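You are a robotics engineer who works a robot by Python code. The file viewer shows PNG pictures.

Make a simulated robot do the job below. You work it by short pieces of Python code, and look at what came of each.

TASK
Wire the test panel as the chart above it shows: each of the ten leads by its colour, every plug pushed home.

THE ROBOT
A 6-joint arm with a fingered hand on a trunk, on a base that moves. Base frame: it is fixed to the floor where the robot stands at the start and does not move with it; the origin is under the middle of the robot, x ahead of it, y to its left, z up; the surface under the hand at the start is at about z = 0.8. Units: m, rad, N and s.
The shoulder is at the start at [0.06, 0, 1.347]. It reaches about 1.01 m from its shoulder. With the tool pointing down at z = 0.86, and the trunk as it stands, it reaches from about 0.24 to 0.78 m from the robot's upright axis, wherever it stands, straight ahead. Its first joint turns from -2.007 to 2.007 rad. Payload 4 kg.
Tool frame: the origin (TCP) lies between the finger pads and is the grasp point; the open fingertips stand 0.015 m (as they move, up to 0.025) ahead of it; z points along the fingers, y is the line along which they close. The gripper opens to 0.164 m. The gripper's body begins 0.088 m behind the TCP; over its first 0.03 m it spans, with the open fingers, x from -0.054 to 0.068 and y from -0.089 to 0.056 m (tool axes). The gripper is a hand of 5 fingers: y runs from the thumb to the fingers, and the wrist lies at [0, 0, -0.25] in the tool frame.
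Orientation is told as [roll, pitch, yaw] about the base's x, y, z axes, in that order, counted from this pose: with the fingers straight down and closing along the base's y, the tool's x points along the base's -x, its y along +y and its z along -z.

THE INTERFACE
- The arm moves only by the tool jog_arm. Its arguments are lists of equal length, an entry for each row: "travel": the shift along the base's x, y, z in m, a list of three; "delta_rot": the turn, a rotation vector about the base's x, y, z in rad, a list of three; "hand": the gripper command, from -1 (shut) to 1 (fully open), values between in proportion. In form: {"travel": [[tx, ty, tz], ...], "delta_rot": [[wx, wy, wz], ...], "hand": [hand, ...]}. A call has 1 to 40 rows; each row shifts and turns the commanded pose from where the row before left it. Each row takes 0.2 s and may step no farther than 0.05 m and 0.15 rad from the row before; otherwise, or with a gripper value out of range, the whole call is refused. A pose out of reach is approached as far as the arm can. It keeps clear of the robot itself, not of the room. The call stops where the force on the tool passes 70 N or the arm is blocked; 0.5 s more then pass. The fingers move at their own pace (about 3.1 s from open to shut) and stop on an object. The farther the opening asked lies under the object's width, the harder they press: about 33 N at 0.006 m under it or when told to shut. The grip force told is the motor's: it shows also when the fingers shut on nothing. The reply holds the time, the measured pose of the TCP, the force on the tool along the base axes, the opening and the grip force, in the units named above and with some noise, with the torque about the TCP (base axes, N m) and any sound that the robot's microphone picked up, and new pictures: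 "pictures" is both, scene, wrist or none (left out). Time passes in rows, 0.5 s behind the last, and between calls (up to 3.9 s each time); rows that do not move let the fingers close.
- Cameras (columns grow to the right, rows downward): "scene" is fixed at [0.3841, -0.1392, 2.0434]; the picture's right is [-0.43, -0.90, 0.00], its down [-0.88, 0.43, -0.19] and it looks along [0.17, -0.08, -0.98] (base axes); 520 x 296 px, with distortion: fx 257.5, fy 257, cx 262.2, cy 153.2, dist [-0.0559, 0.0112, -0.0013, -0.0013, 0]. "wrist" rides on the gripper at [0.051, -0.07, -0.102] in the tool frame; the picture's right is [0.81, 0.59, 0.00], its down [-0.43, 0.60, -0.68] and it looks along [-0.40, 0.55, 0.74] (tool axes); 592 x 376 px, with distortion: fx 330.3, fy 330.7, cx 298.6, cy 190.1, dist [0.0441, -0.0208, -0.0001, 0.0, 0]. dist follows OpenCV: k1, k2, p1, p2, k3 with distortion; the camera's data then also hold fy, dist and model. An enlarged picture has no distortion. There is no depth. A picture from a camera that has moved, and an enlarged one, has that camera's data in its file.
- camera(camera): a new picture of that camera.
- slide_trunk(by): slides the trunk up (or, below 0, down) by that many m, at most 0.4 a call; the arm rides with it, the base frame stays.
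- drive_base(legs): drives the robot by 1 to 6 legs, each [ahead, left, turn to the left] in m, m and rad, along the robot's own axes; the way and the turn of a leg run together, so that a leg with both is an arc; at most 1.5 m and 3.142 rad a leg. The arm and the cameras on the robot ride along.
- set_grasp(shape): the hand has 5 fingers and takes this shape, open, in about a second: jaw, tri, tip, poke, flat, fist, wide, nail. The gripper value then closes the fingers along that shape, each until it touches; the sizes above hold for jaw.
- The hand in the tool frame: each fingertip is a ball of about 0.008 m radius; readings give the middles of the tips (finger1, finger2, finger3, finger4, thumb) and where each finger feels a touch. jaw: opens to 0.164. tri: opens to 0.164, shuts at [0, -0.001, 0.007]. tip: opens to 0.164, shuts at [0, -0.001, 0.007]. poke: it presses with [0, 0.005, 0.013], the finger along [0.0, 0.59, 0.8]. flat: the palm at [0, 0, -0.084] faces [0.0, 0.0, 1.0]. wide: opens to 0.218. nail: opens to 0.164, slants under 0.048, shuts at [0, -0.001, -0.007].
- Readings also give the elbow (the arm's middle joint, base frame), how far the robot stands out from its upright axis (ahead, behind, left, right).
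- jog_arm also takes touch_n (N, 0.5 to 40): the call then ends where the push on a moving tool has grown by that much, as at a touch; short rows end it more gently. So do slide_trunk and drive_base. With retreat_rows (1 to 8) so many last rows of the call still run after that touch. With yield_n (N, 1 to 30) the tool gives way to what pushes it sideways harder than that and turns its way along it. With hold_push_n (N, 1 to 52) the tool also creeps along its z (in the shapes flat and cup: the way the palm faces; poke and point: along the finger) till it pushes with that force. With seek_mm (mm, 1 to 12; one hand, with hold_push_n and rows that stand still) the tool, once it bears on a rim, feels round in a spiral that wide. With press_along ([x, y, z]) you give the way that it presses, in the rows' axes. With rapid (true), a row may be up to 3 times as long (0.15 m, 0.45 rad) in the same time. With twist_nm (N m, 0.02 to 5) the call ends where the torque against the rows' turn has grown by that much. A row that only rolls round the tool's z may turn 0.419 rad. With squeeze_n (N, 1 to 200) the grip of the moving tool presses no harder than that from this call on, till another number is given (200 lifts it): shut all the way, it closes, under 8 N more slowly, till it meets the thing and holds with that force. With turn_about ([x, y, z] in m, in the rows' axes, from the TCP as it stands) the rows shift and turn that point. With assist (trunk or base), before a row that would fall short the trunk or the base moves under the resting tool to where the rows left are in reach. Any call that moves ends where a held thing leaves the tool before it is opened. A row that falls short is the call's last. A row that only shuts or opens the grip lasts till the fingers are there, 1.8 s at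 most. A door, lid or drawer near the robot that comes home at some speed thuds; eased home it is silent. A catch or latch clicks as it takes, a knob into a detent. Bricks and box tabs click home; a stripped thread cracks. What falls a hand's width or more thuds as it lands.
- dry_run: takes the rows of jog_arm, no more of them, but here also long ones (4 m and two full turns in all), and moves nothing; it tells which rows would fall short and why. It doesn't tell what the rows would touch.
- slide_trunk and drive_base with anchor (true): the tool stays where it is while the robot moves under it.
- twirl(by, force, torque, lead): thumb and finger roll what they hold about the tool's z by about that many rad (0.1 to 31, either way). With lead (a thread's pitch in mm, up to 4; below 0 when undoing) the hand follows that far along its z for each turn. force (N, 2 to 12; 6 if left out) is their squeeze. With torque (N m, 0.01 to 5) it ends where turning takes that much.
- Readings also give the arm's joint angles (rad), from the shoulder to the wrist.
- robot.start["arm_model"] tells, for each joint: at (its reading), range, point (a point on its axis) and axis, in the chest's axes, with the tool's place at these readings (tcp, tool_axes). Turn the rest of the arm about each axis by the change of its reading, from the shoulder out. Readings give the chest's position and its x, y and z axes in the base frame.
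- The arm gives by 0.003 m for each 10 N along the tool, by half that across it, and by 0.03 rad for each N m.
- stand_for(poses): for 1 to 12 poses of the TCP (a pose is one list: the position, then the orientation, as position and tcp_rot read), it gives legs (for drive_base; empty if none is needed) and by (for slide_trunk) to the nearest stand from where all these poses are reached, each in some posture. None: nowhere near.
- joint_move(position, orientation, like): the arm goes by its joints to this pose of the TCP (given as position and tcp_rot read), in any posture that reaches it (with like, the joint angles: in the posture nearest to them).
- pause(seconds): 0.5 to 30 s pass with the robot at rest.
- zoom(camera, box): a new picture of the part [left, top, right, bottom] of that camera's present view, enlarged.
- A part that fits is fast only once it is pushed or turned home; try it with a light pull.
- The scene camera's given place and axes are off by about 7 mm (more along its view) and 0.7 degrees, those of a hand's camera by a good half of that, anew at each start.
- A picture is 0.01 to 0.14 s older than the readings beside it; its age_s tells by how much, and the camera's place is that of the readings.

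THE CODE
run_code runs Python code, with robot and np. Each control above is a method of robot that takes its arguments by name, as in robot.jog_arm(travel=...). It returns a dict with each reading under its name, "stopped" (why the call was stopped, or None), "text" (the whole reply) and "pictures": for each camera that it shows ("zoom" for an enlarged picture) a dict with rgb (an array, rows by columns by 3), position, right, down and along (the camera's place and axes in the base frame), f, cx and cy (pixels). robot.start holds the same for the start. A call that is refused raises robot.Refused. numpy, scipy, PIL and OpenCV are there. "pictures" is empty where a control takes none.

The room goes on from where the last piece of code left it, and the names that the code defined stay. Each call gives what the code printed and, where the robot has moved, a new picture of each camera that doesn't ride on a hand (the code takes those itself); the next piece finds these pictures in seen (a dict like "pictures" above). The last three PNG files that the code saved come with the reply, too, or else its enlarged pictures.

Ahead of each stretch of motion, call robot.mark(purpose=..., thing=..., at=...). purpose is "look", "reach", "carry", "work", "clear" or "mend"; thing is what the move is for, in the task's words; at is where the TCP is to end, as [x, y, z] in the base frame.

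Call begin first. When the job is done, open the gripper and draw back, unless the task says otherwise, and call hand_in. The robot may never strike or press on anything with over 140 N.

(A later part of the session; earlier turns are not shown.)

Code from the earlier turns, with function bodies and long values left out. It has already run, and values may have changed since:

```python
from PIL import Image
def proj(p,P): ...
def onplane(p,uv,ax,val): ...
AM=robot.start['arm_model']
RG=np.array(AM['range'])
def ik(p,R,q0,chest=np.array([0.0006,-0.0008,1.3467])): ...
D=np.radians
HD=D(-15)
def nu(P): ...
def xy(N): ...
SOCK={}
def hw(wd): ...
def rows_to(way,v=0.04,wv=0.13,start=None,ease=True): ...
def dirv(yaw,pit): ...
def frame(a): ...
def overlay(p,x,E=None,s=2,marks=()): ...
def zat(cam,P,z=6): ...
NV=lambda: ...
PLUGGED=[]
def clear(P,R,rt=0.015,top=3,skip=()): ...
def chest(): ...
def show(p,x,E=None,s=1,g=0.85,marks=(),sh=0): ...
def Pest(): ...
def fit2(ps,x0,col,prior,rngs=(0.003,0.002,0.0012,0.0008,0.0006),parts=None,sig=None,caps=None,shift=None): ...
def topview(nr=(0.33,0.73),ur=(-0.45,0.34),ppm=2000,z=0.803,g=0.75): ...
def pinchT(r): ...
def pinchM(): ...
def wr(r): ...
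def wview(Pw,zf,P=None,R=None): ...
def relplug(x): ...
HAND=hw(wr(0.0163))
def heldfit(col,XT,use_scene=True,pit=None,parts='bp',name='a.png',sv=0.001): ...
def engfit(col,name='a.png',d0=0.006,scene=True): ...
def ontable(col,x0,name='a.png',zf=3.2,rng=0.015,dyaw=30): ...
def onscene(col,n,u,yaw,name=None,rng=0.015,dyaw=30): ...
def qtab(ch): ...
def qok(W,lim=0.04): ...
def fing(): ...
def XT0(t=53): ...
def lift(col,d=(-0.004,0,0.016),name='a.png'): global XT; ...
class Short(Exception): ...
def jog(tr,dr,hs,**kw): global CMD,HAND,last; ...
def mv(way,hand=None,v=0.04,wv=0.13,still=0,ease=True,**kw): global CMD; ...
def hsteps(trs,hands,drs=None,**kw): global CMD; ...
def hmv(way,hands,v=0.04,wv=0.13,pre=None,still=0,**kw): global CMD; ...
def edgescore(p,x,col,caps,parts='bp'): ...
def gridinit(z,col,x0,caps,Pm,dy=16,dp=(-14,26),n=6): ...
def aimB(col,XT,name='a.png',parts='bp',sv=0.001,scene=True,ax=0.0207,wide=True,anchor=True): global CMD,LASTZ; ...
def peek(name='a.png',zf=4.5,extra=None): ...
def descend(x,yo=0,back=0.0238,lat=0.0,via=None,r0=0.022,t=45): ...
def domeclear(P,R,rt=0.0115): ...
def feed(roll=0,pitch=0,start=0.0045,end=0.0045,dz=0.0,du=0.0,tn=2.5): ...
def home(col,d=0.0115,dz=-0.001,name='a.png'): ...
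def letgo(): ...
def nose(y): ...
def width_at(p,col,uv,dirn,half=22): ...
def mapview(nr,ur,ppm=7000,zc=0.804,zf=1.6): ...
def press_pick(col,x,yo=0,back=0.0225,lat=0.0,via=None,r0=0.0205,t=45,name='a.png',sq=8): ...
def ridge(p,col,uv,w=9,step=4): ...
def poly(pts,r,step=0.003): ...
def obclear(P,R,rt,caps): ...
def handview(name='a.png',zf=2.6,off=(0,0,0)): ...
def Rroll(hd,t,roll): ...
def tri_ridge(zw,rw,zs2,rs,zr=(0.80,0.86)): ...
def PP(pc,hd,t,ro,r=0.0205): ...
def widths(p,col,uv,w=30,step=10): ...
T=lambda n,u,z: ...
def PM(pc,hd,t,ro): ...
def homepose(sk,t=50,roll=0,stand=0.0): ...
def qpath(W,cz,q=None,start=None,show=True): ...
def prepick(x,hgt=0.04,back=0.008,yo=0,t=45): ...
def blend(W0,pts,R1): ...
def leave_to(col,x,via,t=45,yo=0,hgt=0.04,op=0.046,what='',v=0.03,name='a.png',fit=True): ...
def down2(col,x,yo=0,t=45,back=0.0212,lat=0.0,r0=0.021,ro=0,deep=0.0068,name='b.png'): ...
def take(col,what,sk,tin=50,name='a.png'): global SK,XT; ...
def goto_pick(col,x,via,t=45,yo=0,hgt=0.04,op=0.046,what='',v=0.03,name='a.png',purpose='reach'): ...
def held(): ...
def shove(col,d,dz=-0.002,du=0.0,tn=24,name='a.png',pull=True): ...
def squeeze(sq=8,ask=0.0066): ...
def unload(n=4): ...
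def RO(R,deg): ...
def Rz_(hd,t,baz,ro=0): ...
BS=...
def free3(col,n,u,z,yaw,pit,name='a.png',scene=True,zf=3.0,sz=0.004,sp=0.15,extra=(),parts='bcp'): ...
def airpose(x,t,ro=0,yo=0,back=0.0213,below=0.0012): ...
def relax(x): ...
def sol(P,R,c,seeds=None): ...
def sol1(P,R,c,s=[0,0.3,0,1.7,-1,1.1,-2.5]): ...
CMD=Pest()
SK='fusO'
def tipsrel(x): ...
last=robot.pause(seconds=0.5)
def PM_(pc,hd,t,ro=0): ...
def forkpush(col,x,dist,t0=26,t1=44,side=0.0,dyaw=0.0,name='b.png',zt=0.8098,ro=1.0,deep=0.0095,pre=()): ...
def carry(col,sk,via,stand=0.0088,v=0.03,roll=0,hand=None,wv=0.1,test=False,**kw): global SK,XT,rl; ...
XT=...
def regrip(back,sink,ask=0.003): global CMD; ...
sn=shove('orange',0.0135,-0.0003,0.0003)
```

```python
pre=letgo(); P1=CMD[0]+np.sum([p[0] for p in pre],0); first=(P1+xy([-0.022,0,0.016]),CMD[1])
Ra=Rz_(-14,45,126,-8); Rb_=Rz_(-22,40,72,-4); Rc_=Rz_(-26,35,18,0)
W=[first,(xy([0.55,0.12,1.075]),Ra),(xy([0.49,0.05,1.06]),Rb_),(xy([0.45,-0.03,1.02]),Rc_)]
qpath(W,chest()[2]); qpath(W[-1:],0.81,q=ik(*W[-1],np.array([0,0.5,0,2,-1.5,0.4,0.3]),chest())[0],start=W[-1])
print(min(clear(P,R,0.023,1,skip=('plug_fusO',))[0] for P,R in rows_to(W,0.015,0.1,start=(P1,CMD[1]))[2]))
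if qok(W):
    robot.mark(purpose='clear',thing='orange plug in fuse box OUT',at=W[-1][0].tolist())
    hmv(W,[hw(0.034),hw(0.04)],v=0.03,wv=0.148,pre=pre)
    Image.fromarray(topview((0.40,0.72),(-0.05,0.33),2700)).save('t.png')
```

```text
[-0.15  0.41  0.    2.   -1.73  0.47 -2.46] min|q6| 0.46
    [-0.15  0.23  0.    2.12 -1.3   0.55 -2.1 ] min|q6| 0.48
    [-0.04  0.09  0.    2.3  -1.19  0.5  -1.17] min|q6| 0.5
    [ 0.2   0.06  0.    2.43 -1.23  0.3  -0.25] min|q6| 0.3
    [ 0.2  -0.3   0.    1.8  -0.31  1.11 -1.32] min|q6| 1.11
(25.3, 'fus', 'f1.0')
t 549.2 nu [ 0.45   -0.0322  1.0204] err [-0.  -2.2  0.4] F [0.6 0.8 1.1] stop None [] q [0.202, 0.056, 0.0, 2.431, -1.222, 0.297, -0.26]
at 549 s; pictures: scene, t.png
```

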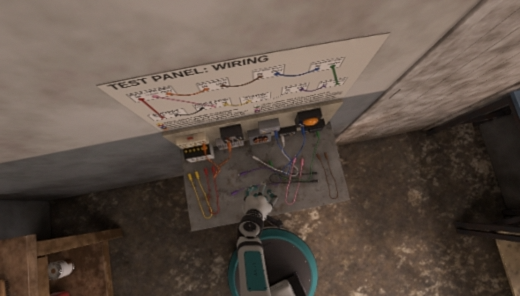

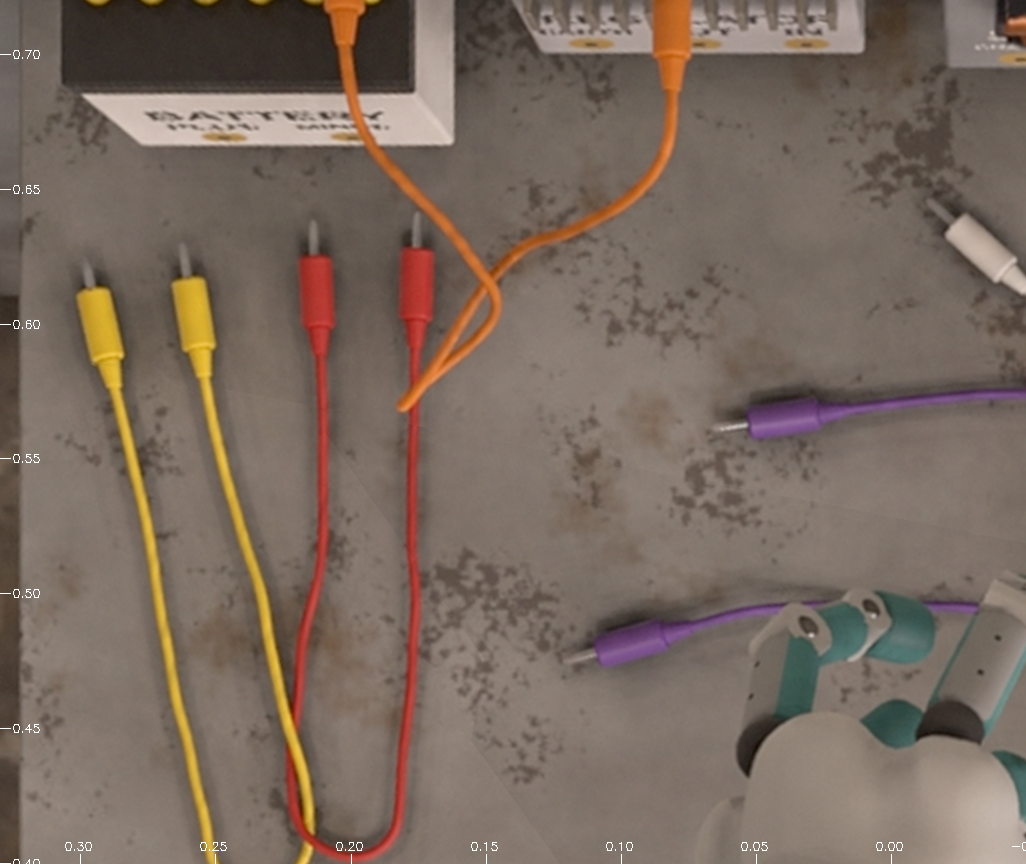

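```python
BAZ=18
zW=wview(xy([0.6,0.12,0.93]),1.0); zS=zat('scene',xy([0.6,0.12,0.93]),5)
Image.fromarray(overlay(zW,None,None,2)).save('a.png'); Image.fromarray(overlay(zS,None,None,2)).save('b.png'); print(zW['rgb'].shape,zS['rgb'].shape)
q=np.array(last['joint angles'])
for cz,p in ((1.0,[0.45,-0.03,1.02]),(0.95,[0.45,-0.03,1.02]),(0.95,[0.46,-0.25,1.02]),(0.81,[0.46,-0.25,0.88]),(0.81,[0.45,-0.03,0.90]),(1.05,[0.45,-0.03,0.90])):
    c=chest().copy(); c[2]=cz; print(cz,p,sol1(xy(p),CMD[1],c,[0.2,0,0,2,-0.4,0.7,-1.2]))
print(np.round(nu(np.array([a for a,b in BS]))[::6],3).tolist())
```

```text
(380, 592, 3) (295, 520, 3)
1.0 [0.45, -0.03, 1.02] ([0.19, -0.25, 0.0, 2.23, -0.47, 0.66, -1.07], np.float64(0.0))
0.95 [0.45, -0.03, 1.02] ([0.19, -0.29, 0.0, 2.14, -0.41, 0.78, -1.16], np.float64(0.0))
0.95 [0.46, -0.25, 1.02] ([0.78, -0.1, 0.0, 1.97, 0.07, 0.67, -2.0], np.float64(0.0))
0.81 [0.46, -0.25, 0.88] ([0.78, -0.1, 0.0, 1.97, 0.07, 0.67, -2.0], np.float64(0.0))
0.81 [0.45, -0.03, 0.9] ([0.19, -0.3, 0.0, 2.1, -0.39, 0.83, -1.19], np.float64(0.0))
1.05 [0.45, -0.03, 0.9] ([0.19, 0.05, 0.0, 2.43, -1.21, 0.3, -0.26], np.float64(0.0))
[[0.652, -0.134, 1.016], [0.635, -0.136, 1.01], [0.619, -0.139, 1.004], [0.606, -0.145, 0.993], [0.593, -0.151, 0.982], [0.581, -0.157, 0.97], [0.572, -0.162, 0.955], [0.562, -0.166, 0.941], [0.553, -0.17, 0.926], [0.544, -0.168, 0.91], [0.535, -0.166, 0.895], [0.527, -0.162, 0.88], [0.519, -0.154, 0.866], [0.522, -0.148, 0.867], [0.532, -0.148, 0.88], [0.539, -0.156, 0.895], [0.545, -0.164, 0.91], [0.552, -0.173, 0.923], [0.56, -0.184, 0.935], [0.568, -0.194, 0.948], [0.576, -0.205, 0.96], [0.587, -0.215, 0.97], [0.599, -0.225, 0.979], [0.612, -0.234, 0.987], [0.626, -0.242, 0.995], [0.643, -0.246, 0.999]]
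at 549 s; pictures: a.png, b.png
```

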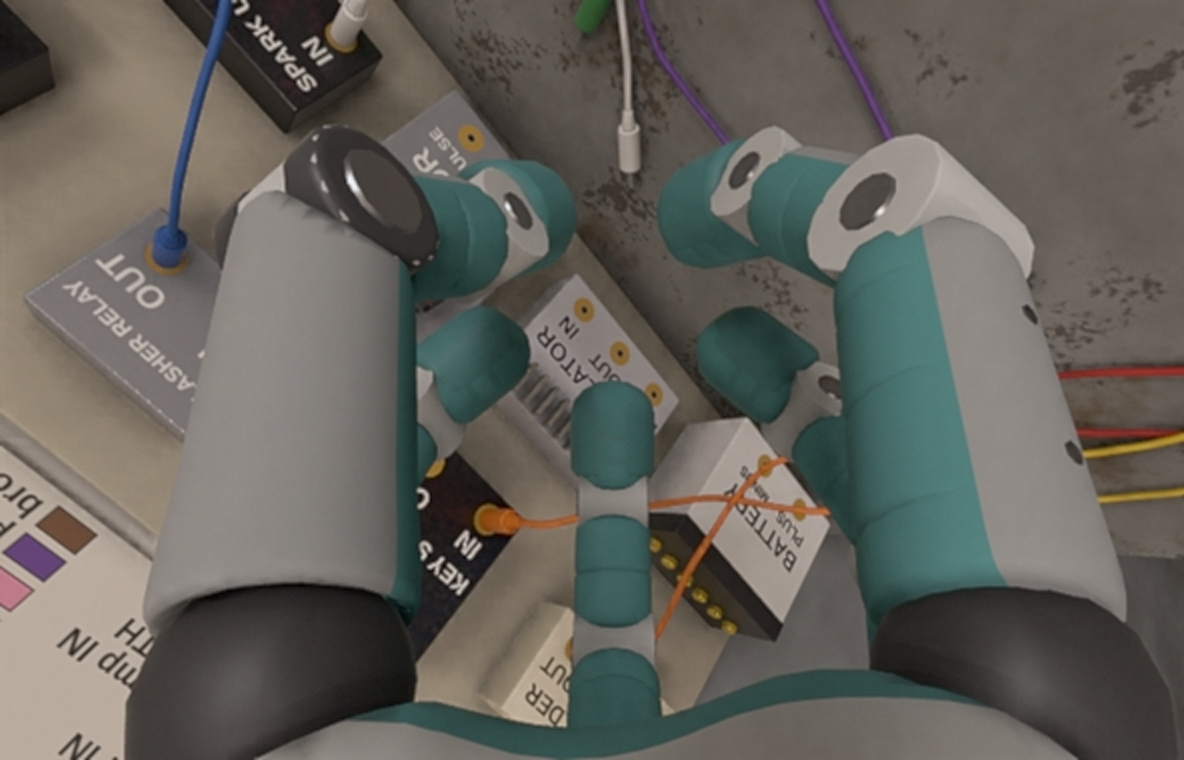

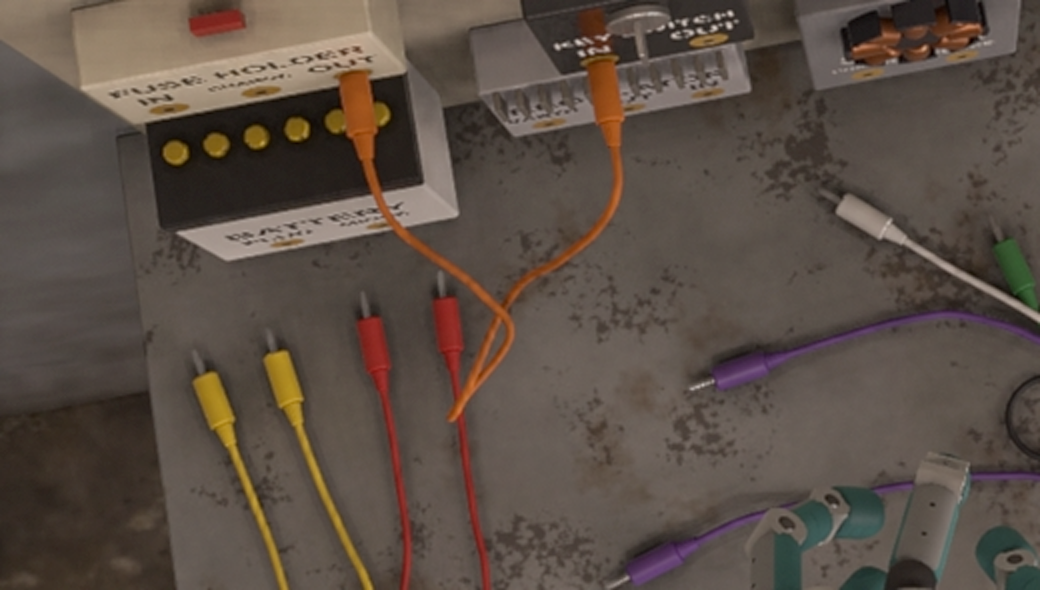

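```python
def tri2(zS,ps,zW,pw,zr=(0.82,1.03)):
    ps=np.array(ps,float)/2; pw=np.array(pw,float)/2; dense=np.vstack([pw[:-1]+(pw[1:]-pw[:-1])*t for t in np.linspace(0,1,30)]); out=[]
    for q in ps:
        best=min((np.min(np.linalg.norm(dense-proj(zW,onplane(zS,q[None],2,zz))[0],axis=1)),zz) for zz in np.arange(*zr,0.001)); out.append(nu(onplane(zS,q[None],2,best[1])[0])); print(np.round(out[-1],3),round(best[0],1))
    return out
A_=tri2(zS,[(368,165),(385,215),(420,250),(470,280),(505,315),(510,340),(480,380)],zW,[(600,720),(658,635),(690,570),(720,520),(750,482),(785,461),(830,450)])
B_=tri2(zS,[(615,150),(618,190),(600,235),(555,265),(515,290),(495,330),(470,385)],zW,[(520,522),(575,519),(655,505),(700,497),(740,501),(790,507),(828,512),(870,505)])
W=[(xy([0.44,-0.15,0.955]),Rz_(-45,33,18)),(xy([0.45,-0.27,0.90]),Rz_(-55,31,18))]
qpath(W,chest()[2]); print(min(obclear(P,R,0.028,BS) for P,R in rows_to(W,0.015,0.1,start=CMD)[2]))
if qok(W):
    robot.mark(purpose='reach',thing='pink plug',at=W[-1][0].tolist())
    hmv(W,[HAND],v=0.035)
    last=robot.slide_trunk(by=-0.36,anchor=True); CMD=Pest(); print(last['stopped'],last['joint angles'],nu(CMD[0]),chest())
    xp1,i1=onscene('pink',0.585,-0.217,-18,rng=0.006,dyaw=10); xp2,i2=onscene('pink',0.567,-0.253,-18,rng=0.006,dyaw=10)
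    handview('a.png',1.0,off=xy([0.1,0.04,-0.08]))
```

```text
[0.678 0.184 0.895] 6.3
[0.659 0.185 0.869] 0.0
[0.638 0.17  0.878] 0.2
[0.609 0.14  0.936] 0.4
[0.583 0.12  0.988] 0.2
[0.584 0.132 0.908] 0.2
[0.574 0.153 0.873] 0.4
[0.64  0.063 1.002] 0.1
[0.623 0.064 0.999] 0.3
[0.609 0.076 0.985] 0.4
[0.605 0.1   0.957] 0.1
[0.602 0.122 0.934] 0.2
[0.587 0.135 0.926] 0.2
[0.567 0.151 0.916] 0.3
    [ 0.44  0.28  0.    2.36 -1.53  0.31  0.17] min|q6| 0.3
    [ 0.68  0.53  0.    2.14 -1.59  0.26  0.18] min|q6| 0.26
(60.6, 'f3.1')
t 552.2 nu [ 0.4507 -0.2712  0.899 ] err [ 0.7 -1.2 -1. ] F [ 0.9  0.4 -0.7] stop None [] q [0.681, 0.529, 0.0, 2.143, -1.616, 0.265, 0.195]
None [0.679, -0.035, 0.0, 1.833, -0.346, 0.892, -1.199] [ 0.4504 -0.2698  0.9004] [-0.0707  0.0185  0.8143]
pink nu [ 0.5831 -0.2174  0.8064] yaw -25.5 [71] 0.8 [0.2 0.2 0.4 0.5 1.7]
pink nu [ 0.568  -0.2516  0.8065] yaw -19.3 [73] 1.19 [0.2 0.2 0.4 0.6 1.7]
at 558 s; pictures: scene, a.png
```

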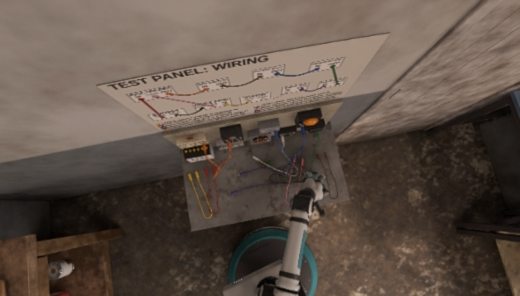

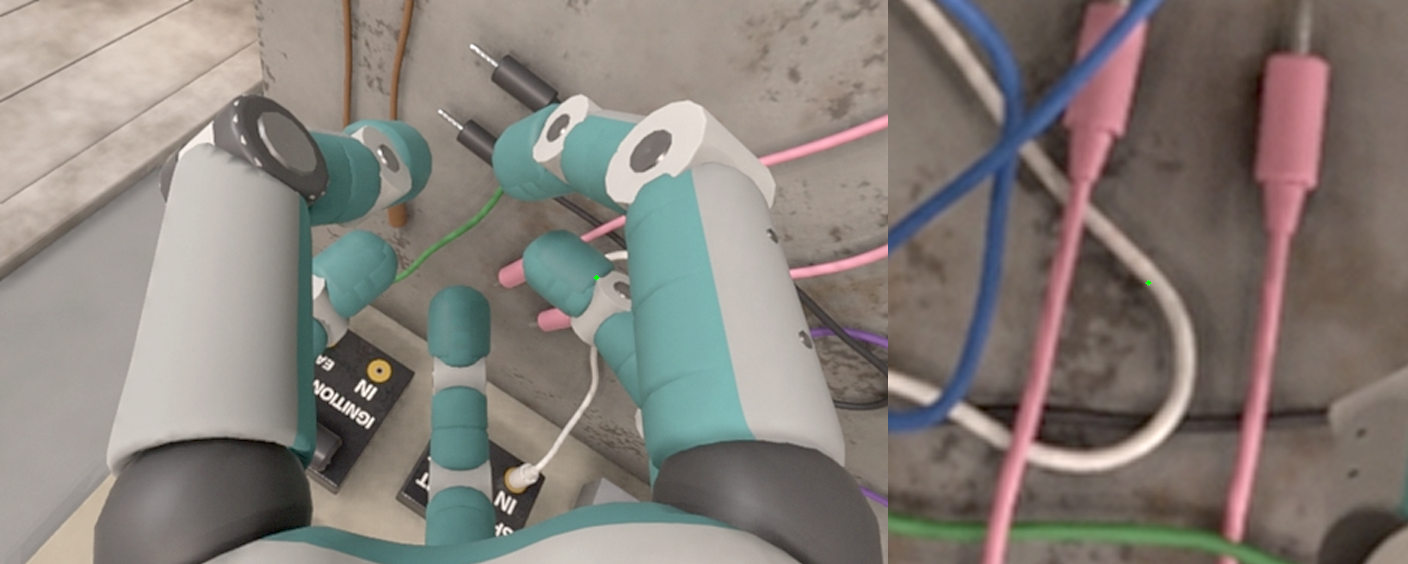

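```python
def bpose(x,t=31,ro=0,hgt=0.0,back=0.006,r0=0.0265,yo=0,lat=0):
    a=dirv(x[3],0); R=Rroll(np.degrees(x[3]-HD)+yo,t,ro); pp=x[:3]-a*back+frame(a)[0]*lat; pp[2]=0.8085+hgt; return pp-R@pinchT(r0),R
xp1[3]=HD+D(-23)
for t in (20,31,40):
    for ro in (0,10): print(t,ro,obclear(*bpose(xp1,t,ro),0.0265,BS),obclear(*bpose(xp1,t,ro,0.02),0.0265,BS))
W=[PP([0.50,-0.275,0.86],-40,28,6,0.028),PP([0.555,-0.245,0.838],-28,25,6,0.028),bpose(xp1,24,3,0.02,0.009,0.028)]
qpath(W,chest()[2]); print([obclear(P,R,0.028,BS) for P,R in W],[clear(P,R,0.028,1) for P,R in W])
```

```text
20 0 (-13.5, 'palm') (-19.9, 'palm')
20 10 (-13.4, 'palm') (-18.0, 'palm')
31 0 (-21.3, 'palm') (-11.9, 'f2.2')
31 10 (-7.8, 'palm') (-16.2, 'palm')
40 0 (-12.6, 'palm') (-12.1, 'f2.2')
40 10 (-6.4, 'palm') (-11.1, 'f3.2')
    [ 0.78  0.14  0.    1.68  0.01  0.82 -1.69] min|q6| 0.82
    [ 0.72  0.29  0.    1.54  0.11  0.88 -1.89] min|q6| 0.83
    [ 0.64  0.32  0.    1.51  0.05  0.9  -1.89] min|q6| 0.89
[(48.6, 'f3.2'), (4.7, 'palm'), (-12.0, 'palm')] [[(49.2, 'table', 'f1.0')], [(27.2, 'table', 'f1.0')], [(18.6, 'table', 'f1.0')]]
at 558 s; pictures: none, as the robot has not moved
```

```python
W=[PP([0.50,-0.275,0.86],-40,31,8,0.028),PP([0.555,-0.245,0.835],-28,31,8,0.028),bpose(xp1,31,5,0.016,0.009,0.028)]
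hmv(W,[hw(wr(0.028))],v=0.02,wv=0.1,still=1)
x,im=ontable('pink',xp1,'a.png',zf=2.6,rng=0.006,dyaw=10); print(relplug(x))
Image.fromarray(topview((0.44,0.70),(-0.36,-0.06),3600)).save('t.png')
```

```text
t 560.4 nu [ 0.5878 -0.222   0.8425] err [-0.9 -0.5  0.4] F [ 0.1 -0.9 -0.4] stop None [] q [0.653, 0.244, 0.0, 1.646, 0.115, 0.717, -1.925]
pink nu [ 0.5783 -0.2129  0.8064] d [-4.8  4.6  0.1] yaw -3.4 pitch -1.1 [9] 1.24 [4.7 1.6 0.4 2.4 1.7]
[-4.3 -1.5 18.6]
at 560 s; pictures: scene, a.png, t.png
```

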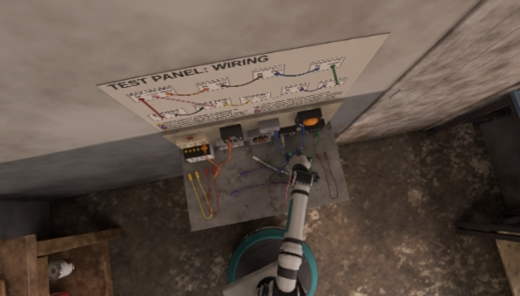

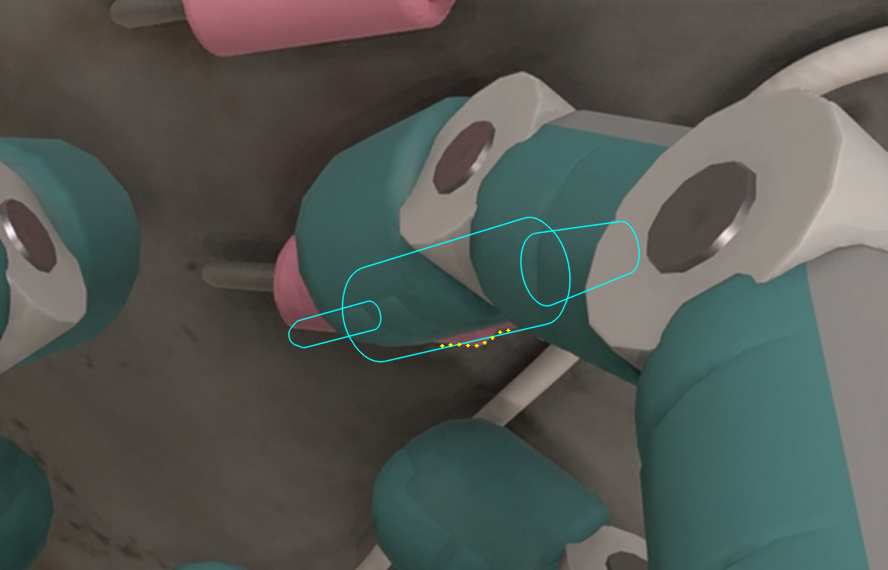

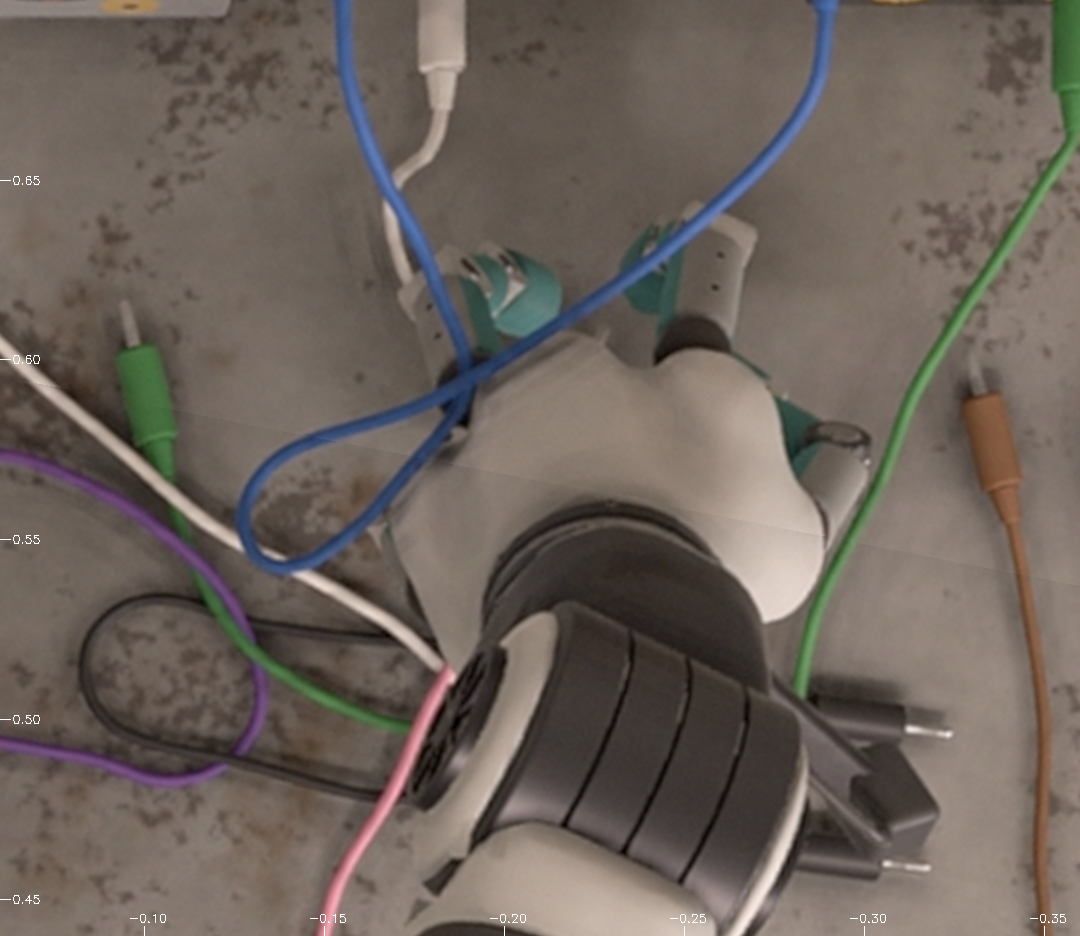

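```python
z=wview(xp1[:3],2.6)
x,E,q=fit2([z],xp1,'pink',lambda y:np.r_[(y[2]-0.8066)/0.0005,y[4]/0.03,(y[3]-xp1[3])/0.05,(y[:2]-xp1[:2])/0.002],rngs=(0.003,0.002,0.0012),caps=[[]])
print(nu(x[:3]),np.degrees(x[3]-HD),q['n'])
Image.fromarray(np.vstack([show(z,xp1,None,1.2,0.7),show(z,x,E[0],1.2,0.7)])).save('a.png')
```

```text
[ 0.5851 -0.217   0.807 ] -26.56806272944702 [21]
at 560 s; pictures: a.png
```

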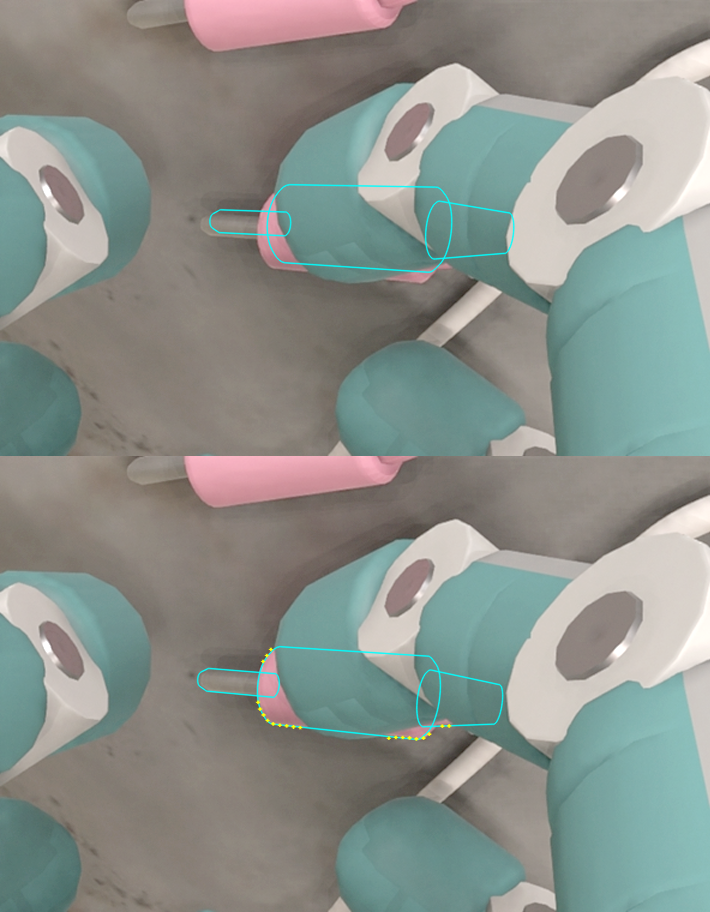

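```python
def bgrab(x,t=31,ro=0,back=0.006,r0=0.026,deep=0.005,lat=0,yo=0,ask=0.012,close=True):
    P,R=bpose(x,t,ro,0,back,r0,yo,lat)
    tr,dr,ps=rows_to([(P+[0,0,0.009],R),(P+[0,0,0.002],R)] if CMD[0][2]-P[2]>0.012 else [(P+[0,0,0.002],R)],0.006,0.06,start=CMD,ease=False); d=deep+0.002; tr+=[[0,0,-d*f] for f in (0.45,0.35,0.2)]; dr+=[[0,0,0]]*3
    hsteps(tr,[hw(wr(r0))]*len(tr),dr,touch_n=12); fing(); print('rel',relplug(x))
    if close and not last['stopped'] and relplug(x)[2]<4.5:
        hsteps([[0,0,-0.001],[0,0,0],[0,0,0]],[hw(ask)]*3,squeeze_n=8); fing(); return held()
    return False
robot.mark(purpose='reach',thing='pink plug',at=bpose(x)[0].tolist())
ok=bgrab(x,31,0,0.005); handview('a.png',2.0)
```

```text
t 562.2 nu [ 0.5929 -0.2221  0.8231] F [-1.6  0.7  5.8] stop None []
r [24.8 24.  25.8 26.7 25.6] z [6.3 6.7 7.2 6.7 7.1] pair gap 28.7 w 0.0353 g 0.0 touch(fwd,left,up) 1:[ 4.6 -9.1 -6.4] 2:[ 4.3 10.7 -6. ]
rel [-4.4 -1.5  0.4]
t 563.4 nu [ 0.5933 -0.2221  0.8176] F [-0.9  0.3  2.3] stop None []
r [14.  14.6  9.8  9.9 10.4] z [5.4 4.9 3.3 4.3 5.6] pair gap 22.9 w 0.0147 g 8.6 touch(fwd,left,up) 1:[ 0.5 -6.7  0.5] 2:[0.4 6.8 0.6]
at 563 s; pictures: scene, a.png
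```

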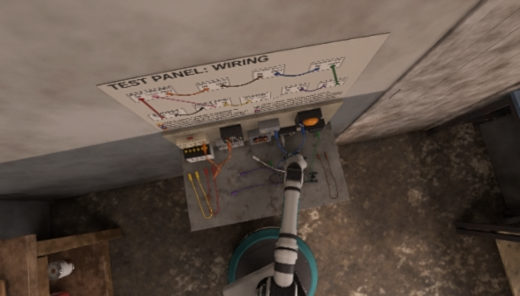

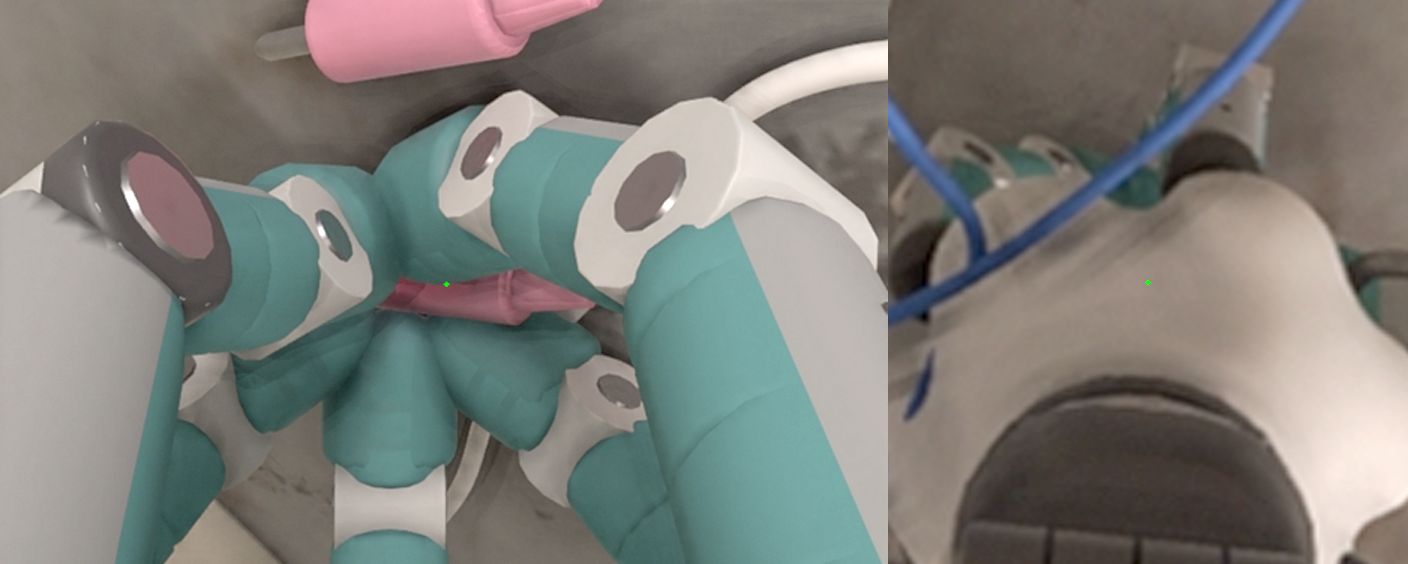

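```python
for p,hd in (([0.42,0.0],40),([0.44,0.02],45),([0.42,0.03],70),([0.45,-0.04],30),([0.40,0.04],85)):
    R=Rz_(min(hd,45),25,18); P=xy(p+[0.812])-R@pinchM(); s1=sol1(P,R,chest(),[0.2,0,0,2,0.4,0.7,-2.4])[0]
    R=Rz_(hd+15,44,162); P=xy(p+[0.82])-dirv(HD+D(hd+15),0)*0.015; s2=sol1(P,R,chest(),[0.2,0,0,2,0.8,0.7,0.5])[0]
    print(p,hd,s1,s2)
print([ (j['range']) for j in AM['joints']] if isinstance(AM,dict) and 'joints' in AM else RG)
```

```text
[0.42, 0.0] 40 [0.47, -0.17, 0.0, 2.14, 0.43, 0.94, -3.02] [0.73, -0.11, 0.0, 2.21, 0.87, 1.11, 0.01]
[0.44, 0.02] 45 [0.42, -0.1, 0.0, 2.08, 0.44, 0.95, -3.06] [0.67, -0.04, 0.0, 2.14, 0.87, 1.13, -0.0]
[0.42, 0.03] 70 [0.4, -0.16, 0.0, 2.14, 0.43, 0.95, -3.04] [0.64, 0.12, 0.0, 1.96, 0.74, 1.41, -0.25]
[0.45, -0.04] 30 [0.52, -0.09, 0.0, 2.07, 0.4, 0.89, -2.89] [0.77, -0.07, 0.0, 2.17, 0.9, 1.02, 0.1]
[0.4, 0.04] 85 [0.38, -0.22, 0.0, 2.19, 0.43, 0.94, -3.02] [0.6, 0.18, 0.0, 1.88, 0.65, 1.54, -0.38]
[[-1.9548  1.9548]
 [-0.3142  2.7053]
 [ 0.      0.    ]
 [ 0.0349  2.5656]
 [-2.8623  2.8623]
 [-1.4137  1.4137]
 [-3.002   3.002 ]]
at 563 s; pictures: none, as the robot has not moved
```

```python
W=[PM_([0.578,-0.22,0.826],-26,31,2),PM_([0.545,-0.243,0.86],-26,31,4),PM_([0.495,-0.215,0.915],-18,29,2),PM_([0.48,-0.13,0.925],-3,27),PM_([0.46,-0.06,0.875],14,27),PM_([0.448,-0.035,0.83],22,28)]
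print([obclear(P,R,0.012,BS) for P,R in W])
if qok(W):
    robot.mark(purpose='carry',thing='pink plug, off the other leads',at=W[-1][0].tolist())
    mv(W,hand=hw(0.008),v=0.022,wv=0.1,squeeze_n=8); fing(); held()
    Image.fromarray(topview((0.33,0.70),(-0.36,0.14),2600)).save('t.png')
```

```text
[(-10.8, 'palm'), (8.6, 'f3.2'), (35.0, 'f3.1'), (48.8, 'f4.0'), (71.1, 'f5.1'), (78.2, 'f5.2')]
t 568.3 nu [ 0.4544 -0.0329  0.839 ] err [1.6 0.2 0.4] F [ 0.2 -0.8 -1. ] stop None []
r [14.  14.6  9.2 11.  10.4] z [5.4 4.9 3.9 3.5 5.6] pair gap 22.9 w 0.0141 g 8.0 touch(fwd,left,up) 1:[ 1.3 -6.5  0.1] 2:[1.2 6.6 0.5]
at 572 s; pictures: scene, t.png
```

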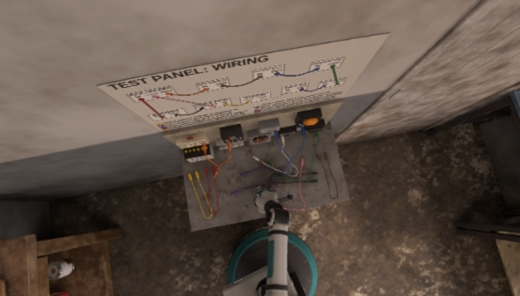

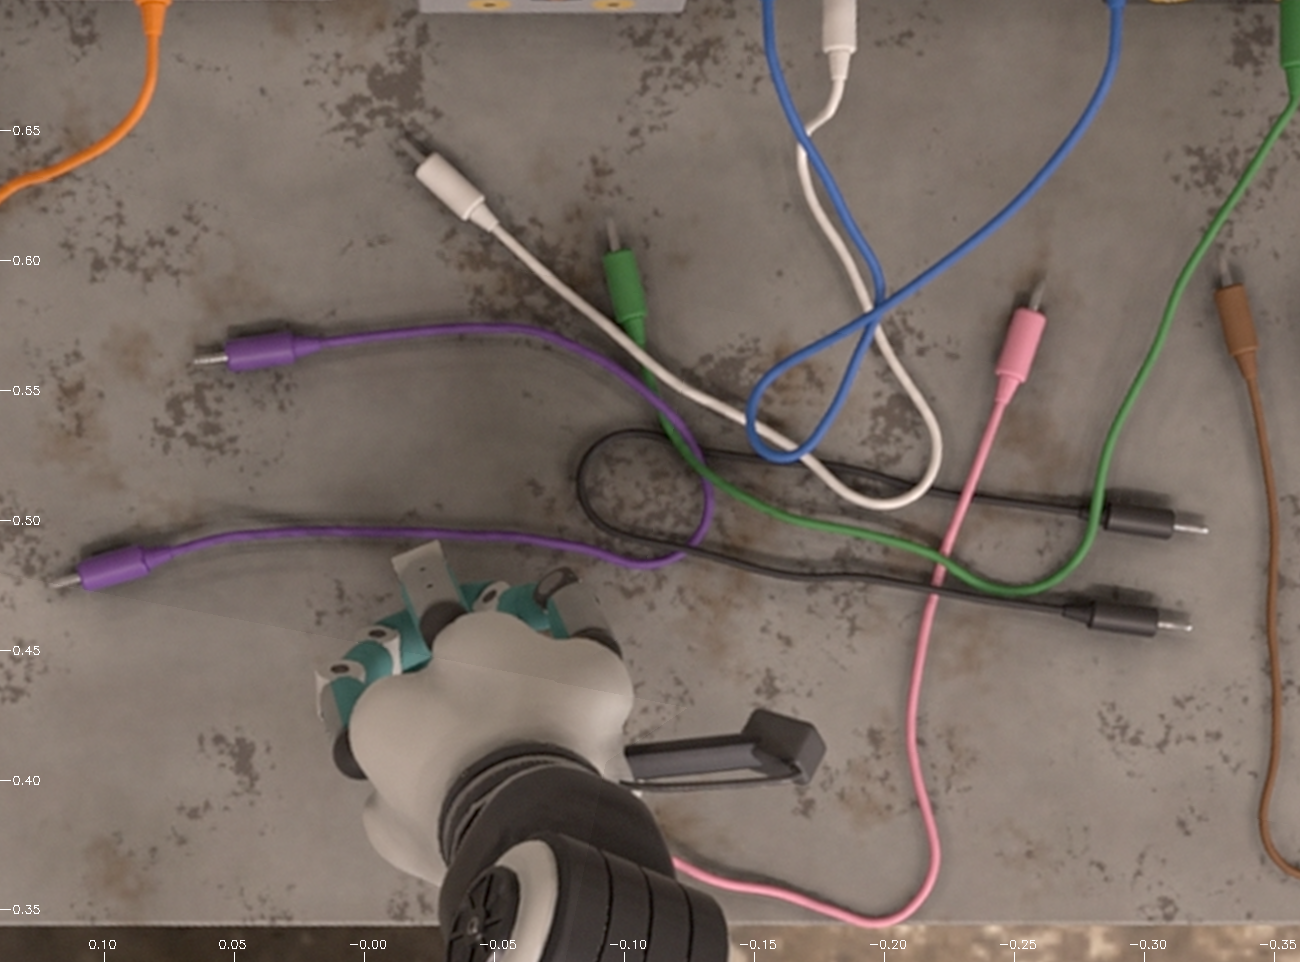

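```python
xw,i1=onscene('white',0.627,-0.035,48,rng=0.008,dyaw=10)
W=[PM_([0.452,-0.024,0.817],24,29),PM_([0.453,-0.021,0.8115],24,30)]
robot.mark(purpose='carry',thing='pink plug, off the other leads',at=W[-1][0].tolist())
if qok(W):
    mv(W,v=0.008); 
    BAZ=162; Pp,Rp=prepick(xw,0.04,0.008,0,42)
    pre=[([0,0,0.003],hw(wr(0.025))),([0,0,0.008],hw(wr(0.027)))]; P1=CMD[0]+[0,0,0.011]
    W=[(P1+[0,0,0.02],Rz_(24,30,14)),(xy([0.48,-0.005,0.89]),Rz_(26,30,-60)),(xy([0.535,-0.005,0.90]),Rz_(34,35,-135)),(xy([0.59,-0.035,0.885]),Rz_(44,40,-185)),(Pp,Rp)]
    ps=rows_to(W,0.03,0.148,start=(P1,CMD[1]))[2]; print(len(ps),min(clear(P,R,0.028,1)[0] for P,R in ps[3:]),min(obclear(P,R,0.028,BS) for P,R in ps))
    if qok(W):
        robot.mark(purpose='reach',thing='white plug',at=Pp.tolist())
        hmv(W,[hw(0.042)],v=0.03,wv=0.148,pre=pre,still=1)
        x,im=ontable('white',xw,'a.png',rng=0.006,dyaw=10)
        Image.fromarray(topview((0.33,0.70),(-0.30,0.14),2600)).save('t.png')
```

```text
white nu [ 0.6276 -0.0329  0.8065] yaw 47.1 [76] 0.34 [0.2 0.1 0.4 0.4 1.7]
t 575.4 nu [ 0.4589 -0.0188  0.8207] err [1.4 0.3 0.4] F [ 0.8 -0.1 -0.1] stop None []
26 (19.9, 'coils', 'f2.2') (8.3, 'wrist')
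t 582.2 nu [ 0.612  -0.048   0.8647] err [-1.4  0.1  1. ] F [-0.   0.4 -0.5] stop None [] q [0.595, 0.323, 0.0, 1.553, 0.771, 1.08, 0.405]
white nu [ 0.6278 -0.0345  0.8067] d [ 0.3 -1.7  0.2] yaw 46.5 pitch -1.8 [58] 0.11 [0.2 0.1 0.4 0.5 1.5]
at 582 s; pictures: scene, a.png, t.png
```

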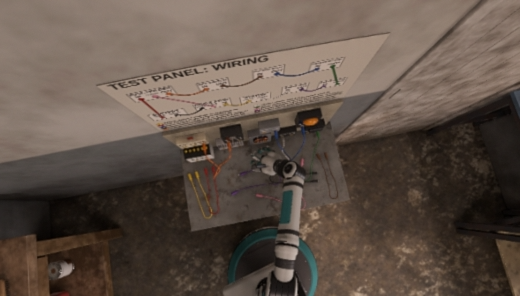

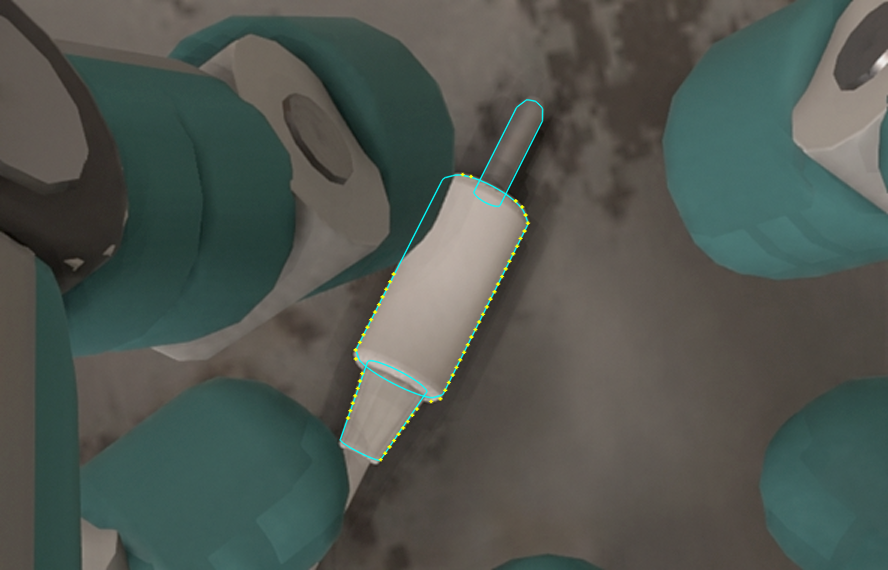

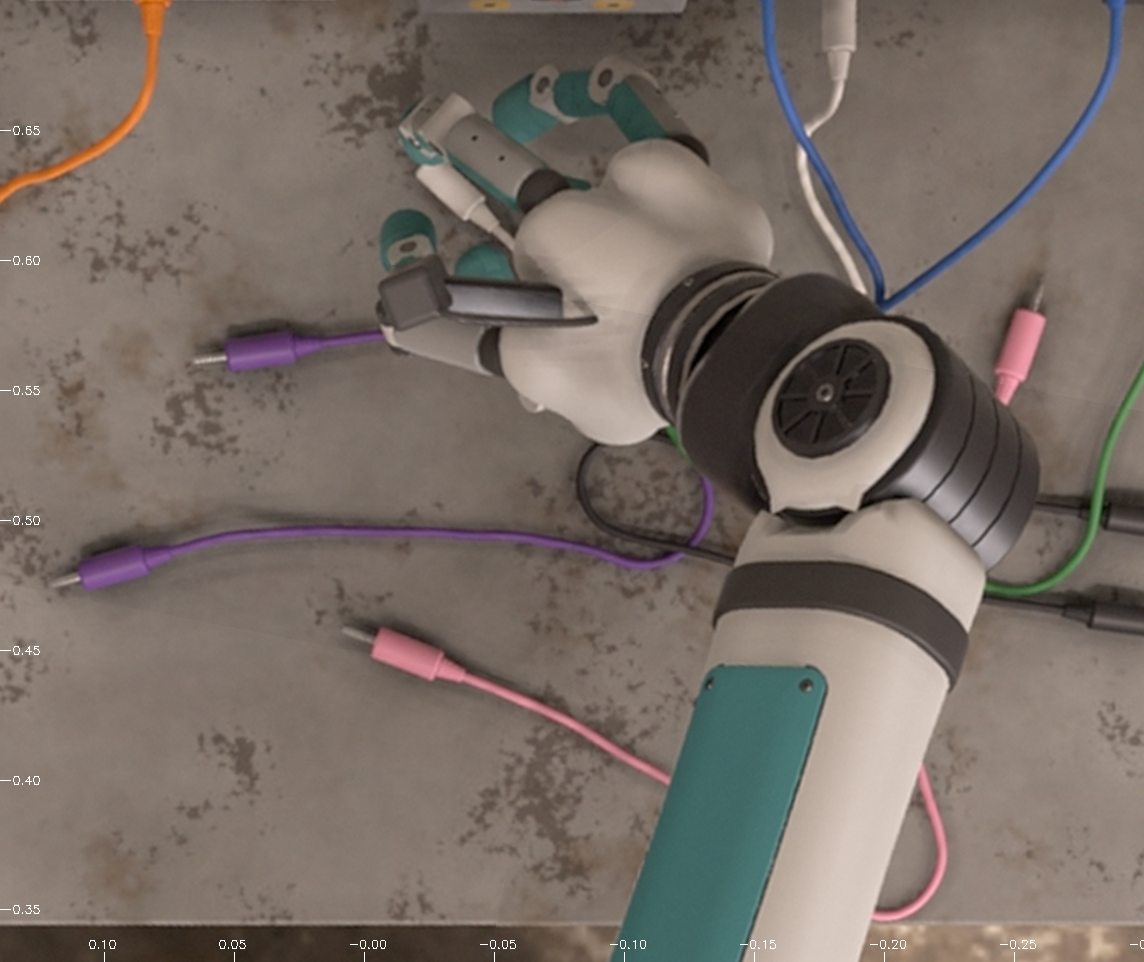

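```python
G1=poly([[0.578,-0.103,0.806],[0.602,-0.098,0.806]],0.006)+poly([[0.602,-0.098,0.806],[0.616,-0.095,0.806]],0.002)
for t in (42,44):
    pp=nu(x[:3]-dirv(x[3],0)*0.021); pp[2]=0.8065; P,R=PP(pp,46.5,t,0,0.021); print(t,obclear(P,R,0.019,G1),obclear(P+[0,0,-0.004],R,0.011,G1),clear(P,R,0.021,2),obclear(P,R,0.021,BS))
ok,x1=down2('white',x,t=43,back=0.0208,deep=0.0085); tipsrel(x1)
```

```text
42 (-2.2, 'f3.1') (-1.3, 'f3.1') [(-2.6, 'table', 'f3.0'), (31.4, 'sta', 'f2.2')] (3.6, 'wrist')
44 (-3.4, 'f3.1') (-2.8, 'f3.1') [(-2.6, 'table', 'f3.0'), (32.7, 'sta', 'f2.1')] (2.0, 'wrist')
t 585.1 nu [ 0.6182 -0.0444  0.8211] F [-1.6 -1.1 11.7] stop None []
r [20.7 22.  17.9 17.4 20.6] z [5.9 6.  4.9 4.9 6.1] pair gap 23.0 w 0.027 g 0.0 touch(fwd,left,up) 3:[ -0.8 -10.1  -8.9] 4:[-1.3 12.1 -8.7]
white nu [ 0.6276 -0.0338  0.8067] d [-0.2  0.8 -0. ] yaw 46.9 pitch -1.9 [30] 0.2 [0.2 0.1 0.4 0.7 1.5]
rel [-20.7  -0.8   1.8] Fz 11.7
1 [ 4.2  0.7 24.3] z 830.9
2 [ -5.9 -21.5  14.4] z 821.3
3 [-20.8 -12.2   1. ] z 808.4
4 [-20.6  10.7   1.1] z 808.5
5 [-6.2 19.4 13.6] z 820.5
at 585 s; pictures: scene, b.png
```

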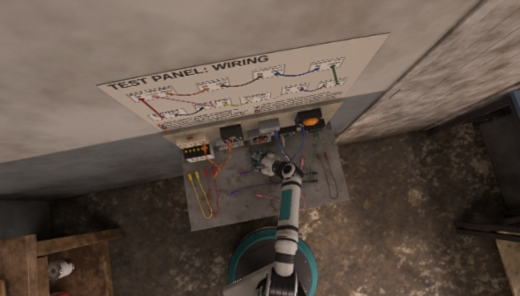

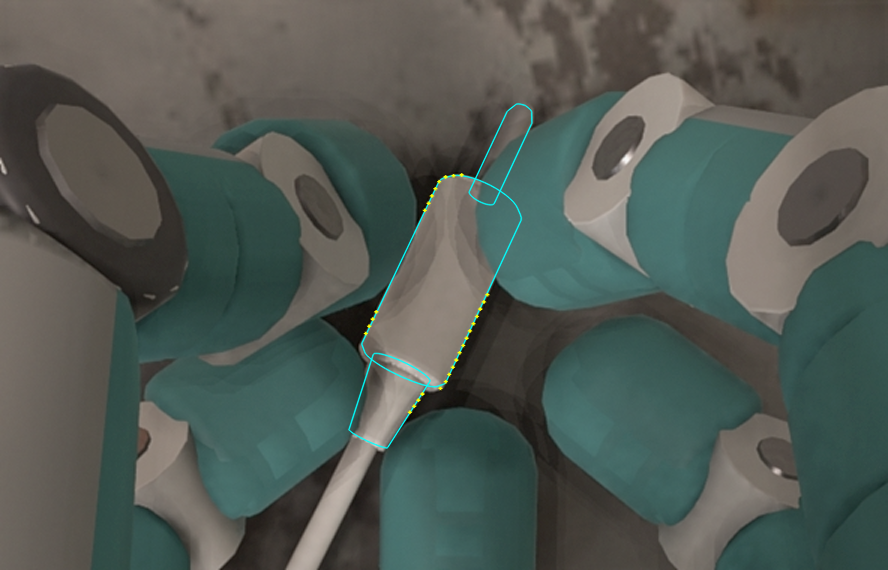

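```python
def take(col,what,sk,tin=52,name='a.png'):
    global XT,SK
    if not squeeze(): handview(name); return False
    SK=sk; robot.mark(purpose='carry',thing=what,at=(SOCK[sk]-NV()*0.05).tolist())
    hsteps([[0,0,0.0015]]*3+[[0,0,0.003],[0,0,0.005],[0,0,0.005]],[hw(0.003)]*6,squeeze_n=8); fing(); ok=held()
    XT=heldfit(col,XT0(tin),True,name=name); print('in-hand pitch',round(np.degrees(np.arcsin(XT[5])),1)); return ok
ok=take('white','white plug to stator PULSE','staP')
```

```text
t 586.2 nu [ 0.6183 -0.0436  0.8169] F [-1.6 -2.   7.2] stop None []
r [ 9.1 12.  10.8 11.  11. ] z [3.6 5.2 4.7 4.6 6.6] pair gap 15.8 w 0.0099 g 8.6 touch(fwd,left,up) 3:[ 3.8 -6.5 -0.6]
NO HOLD
at 586 s; pictures: scene, a.png
```

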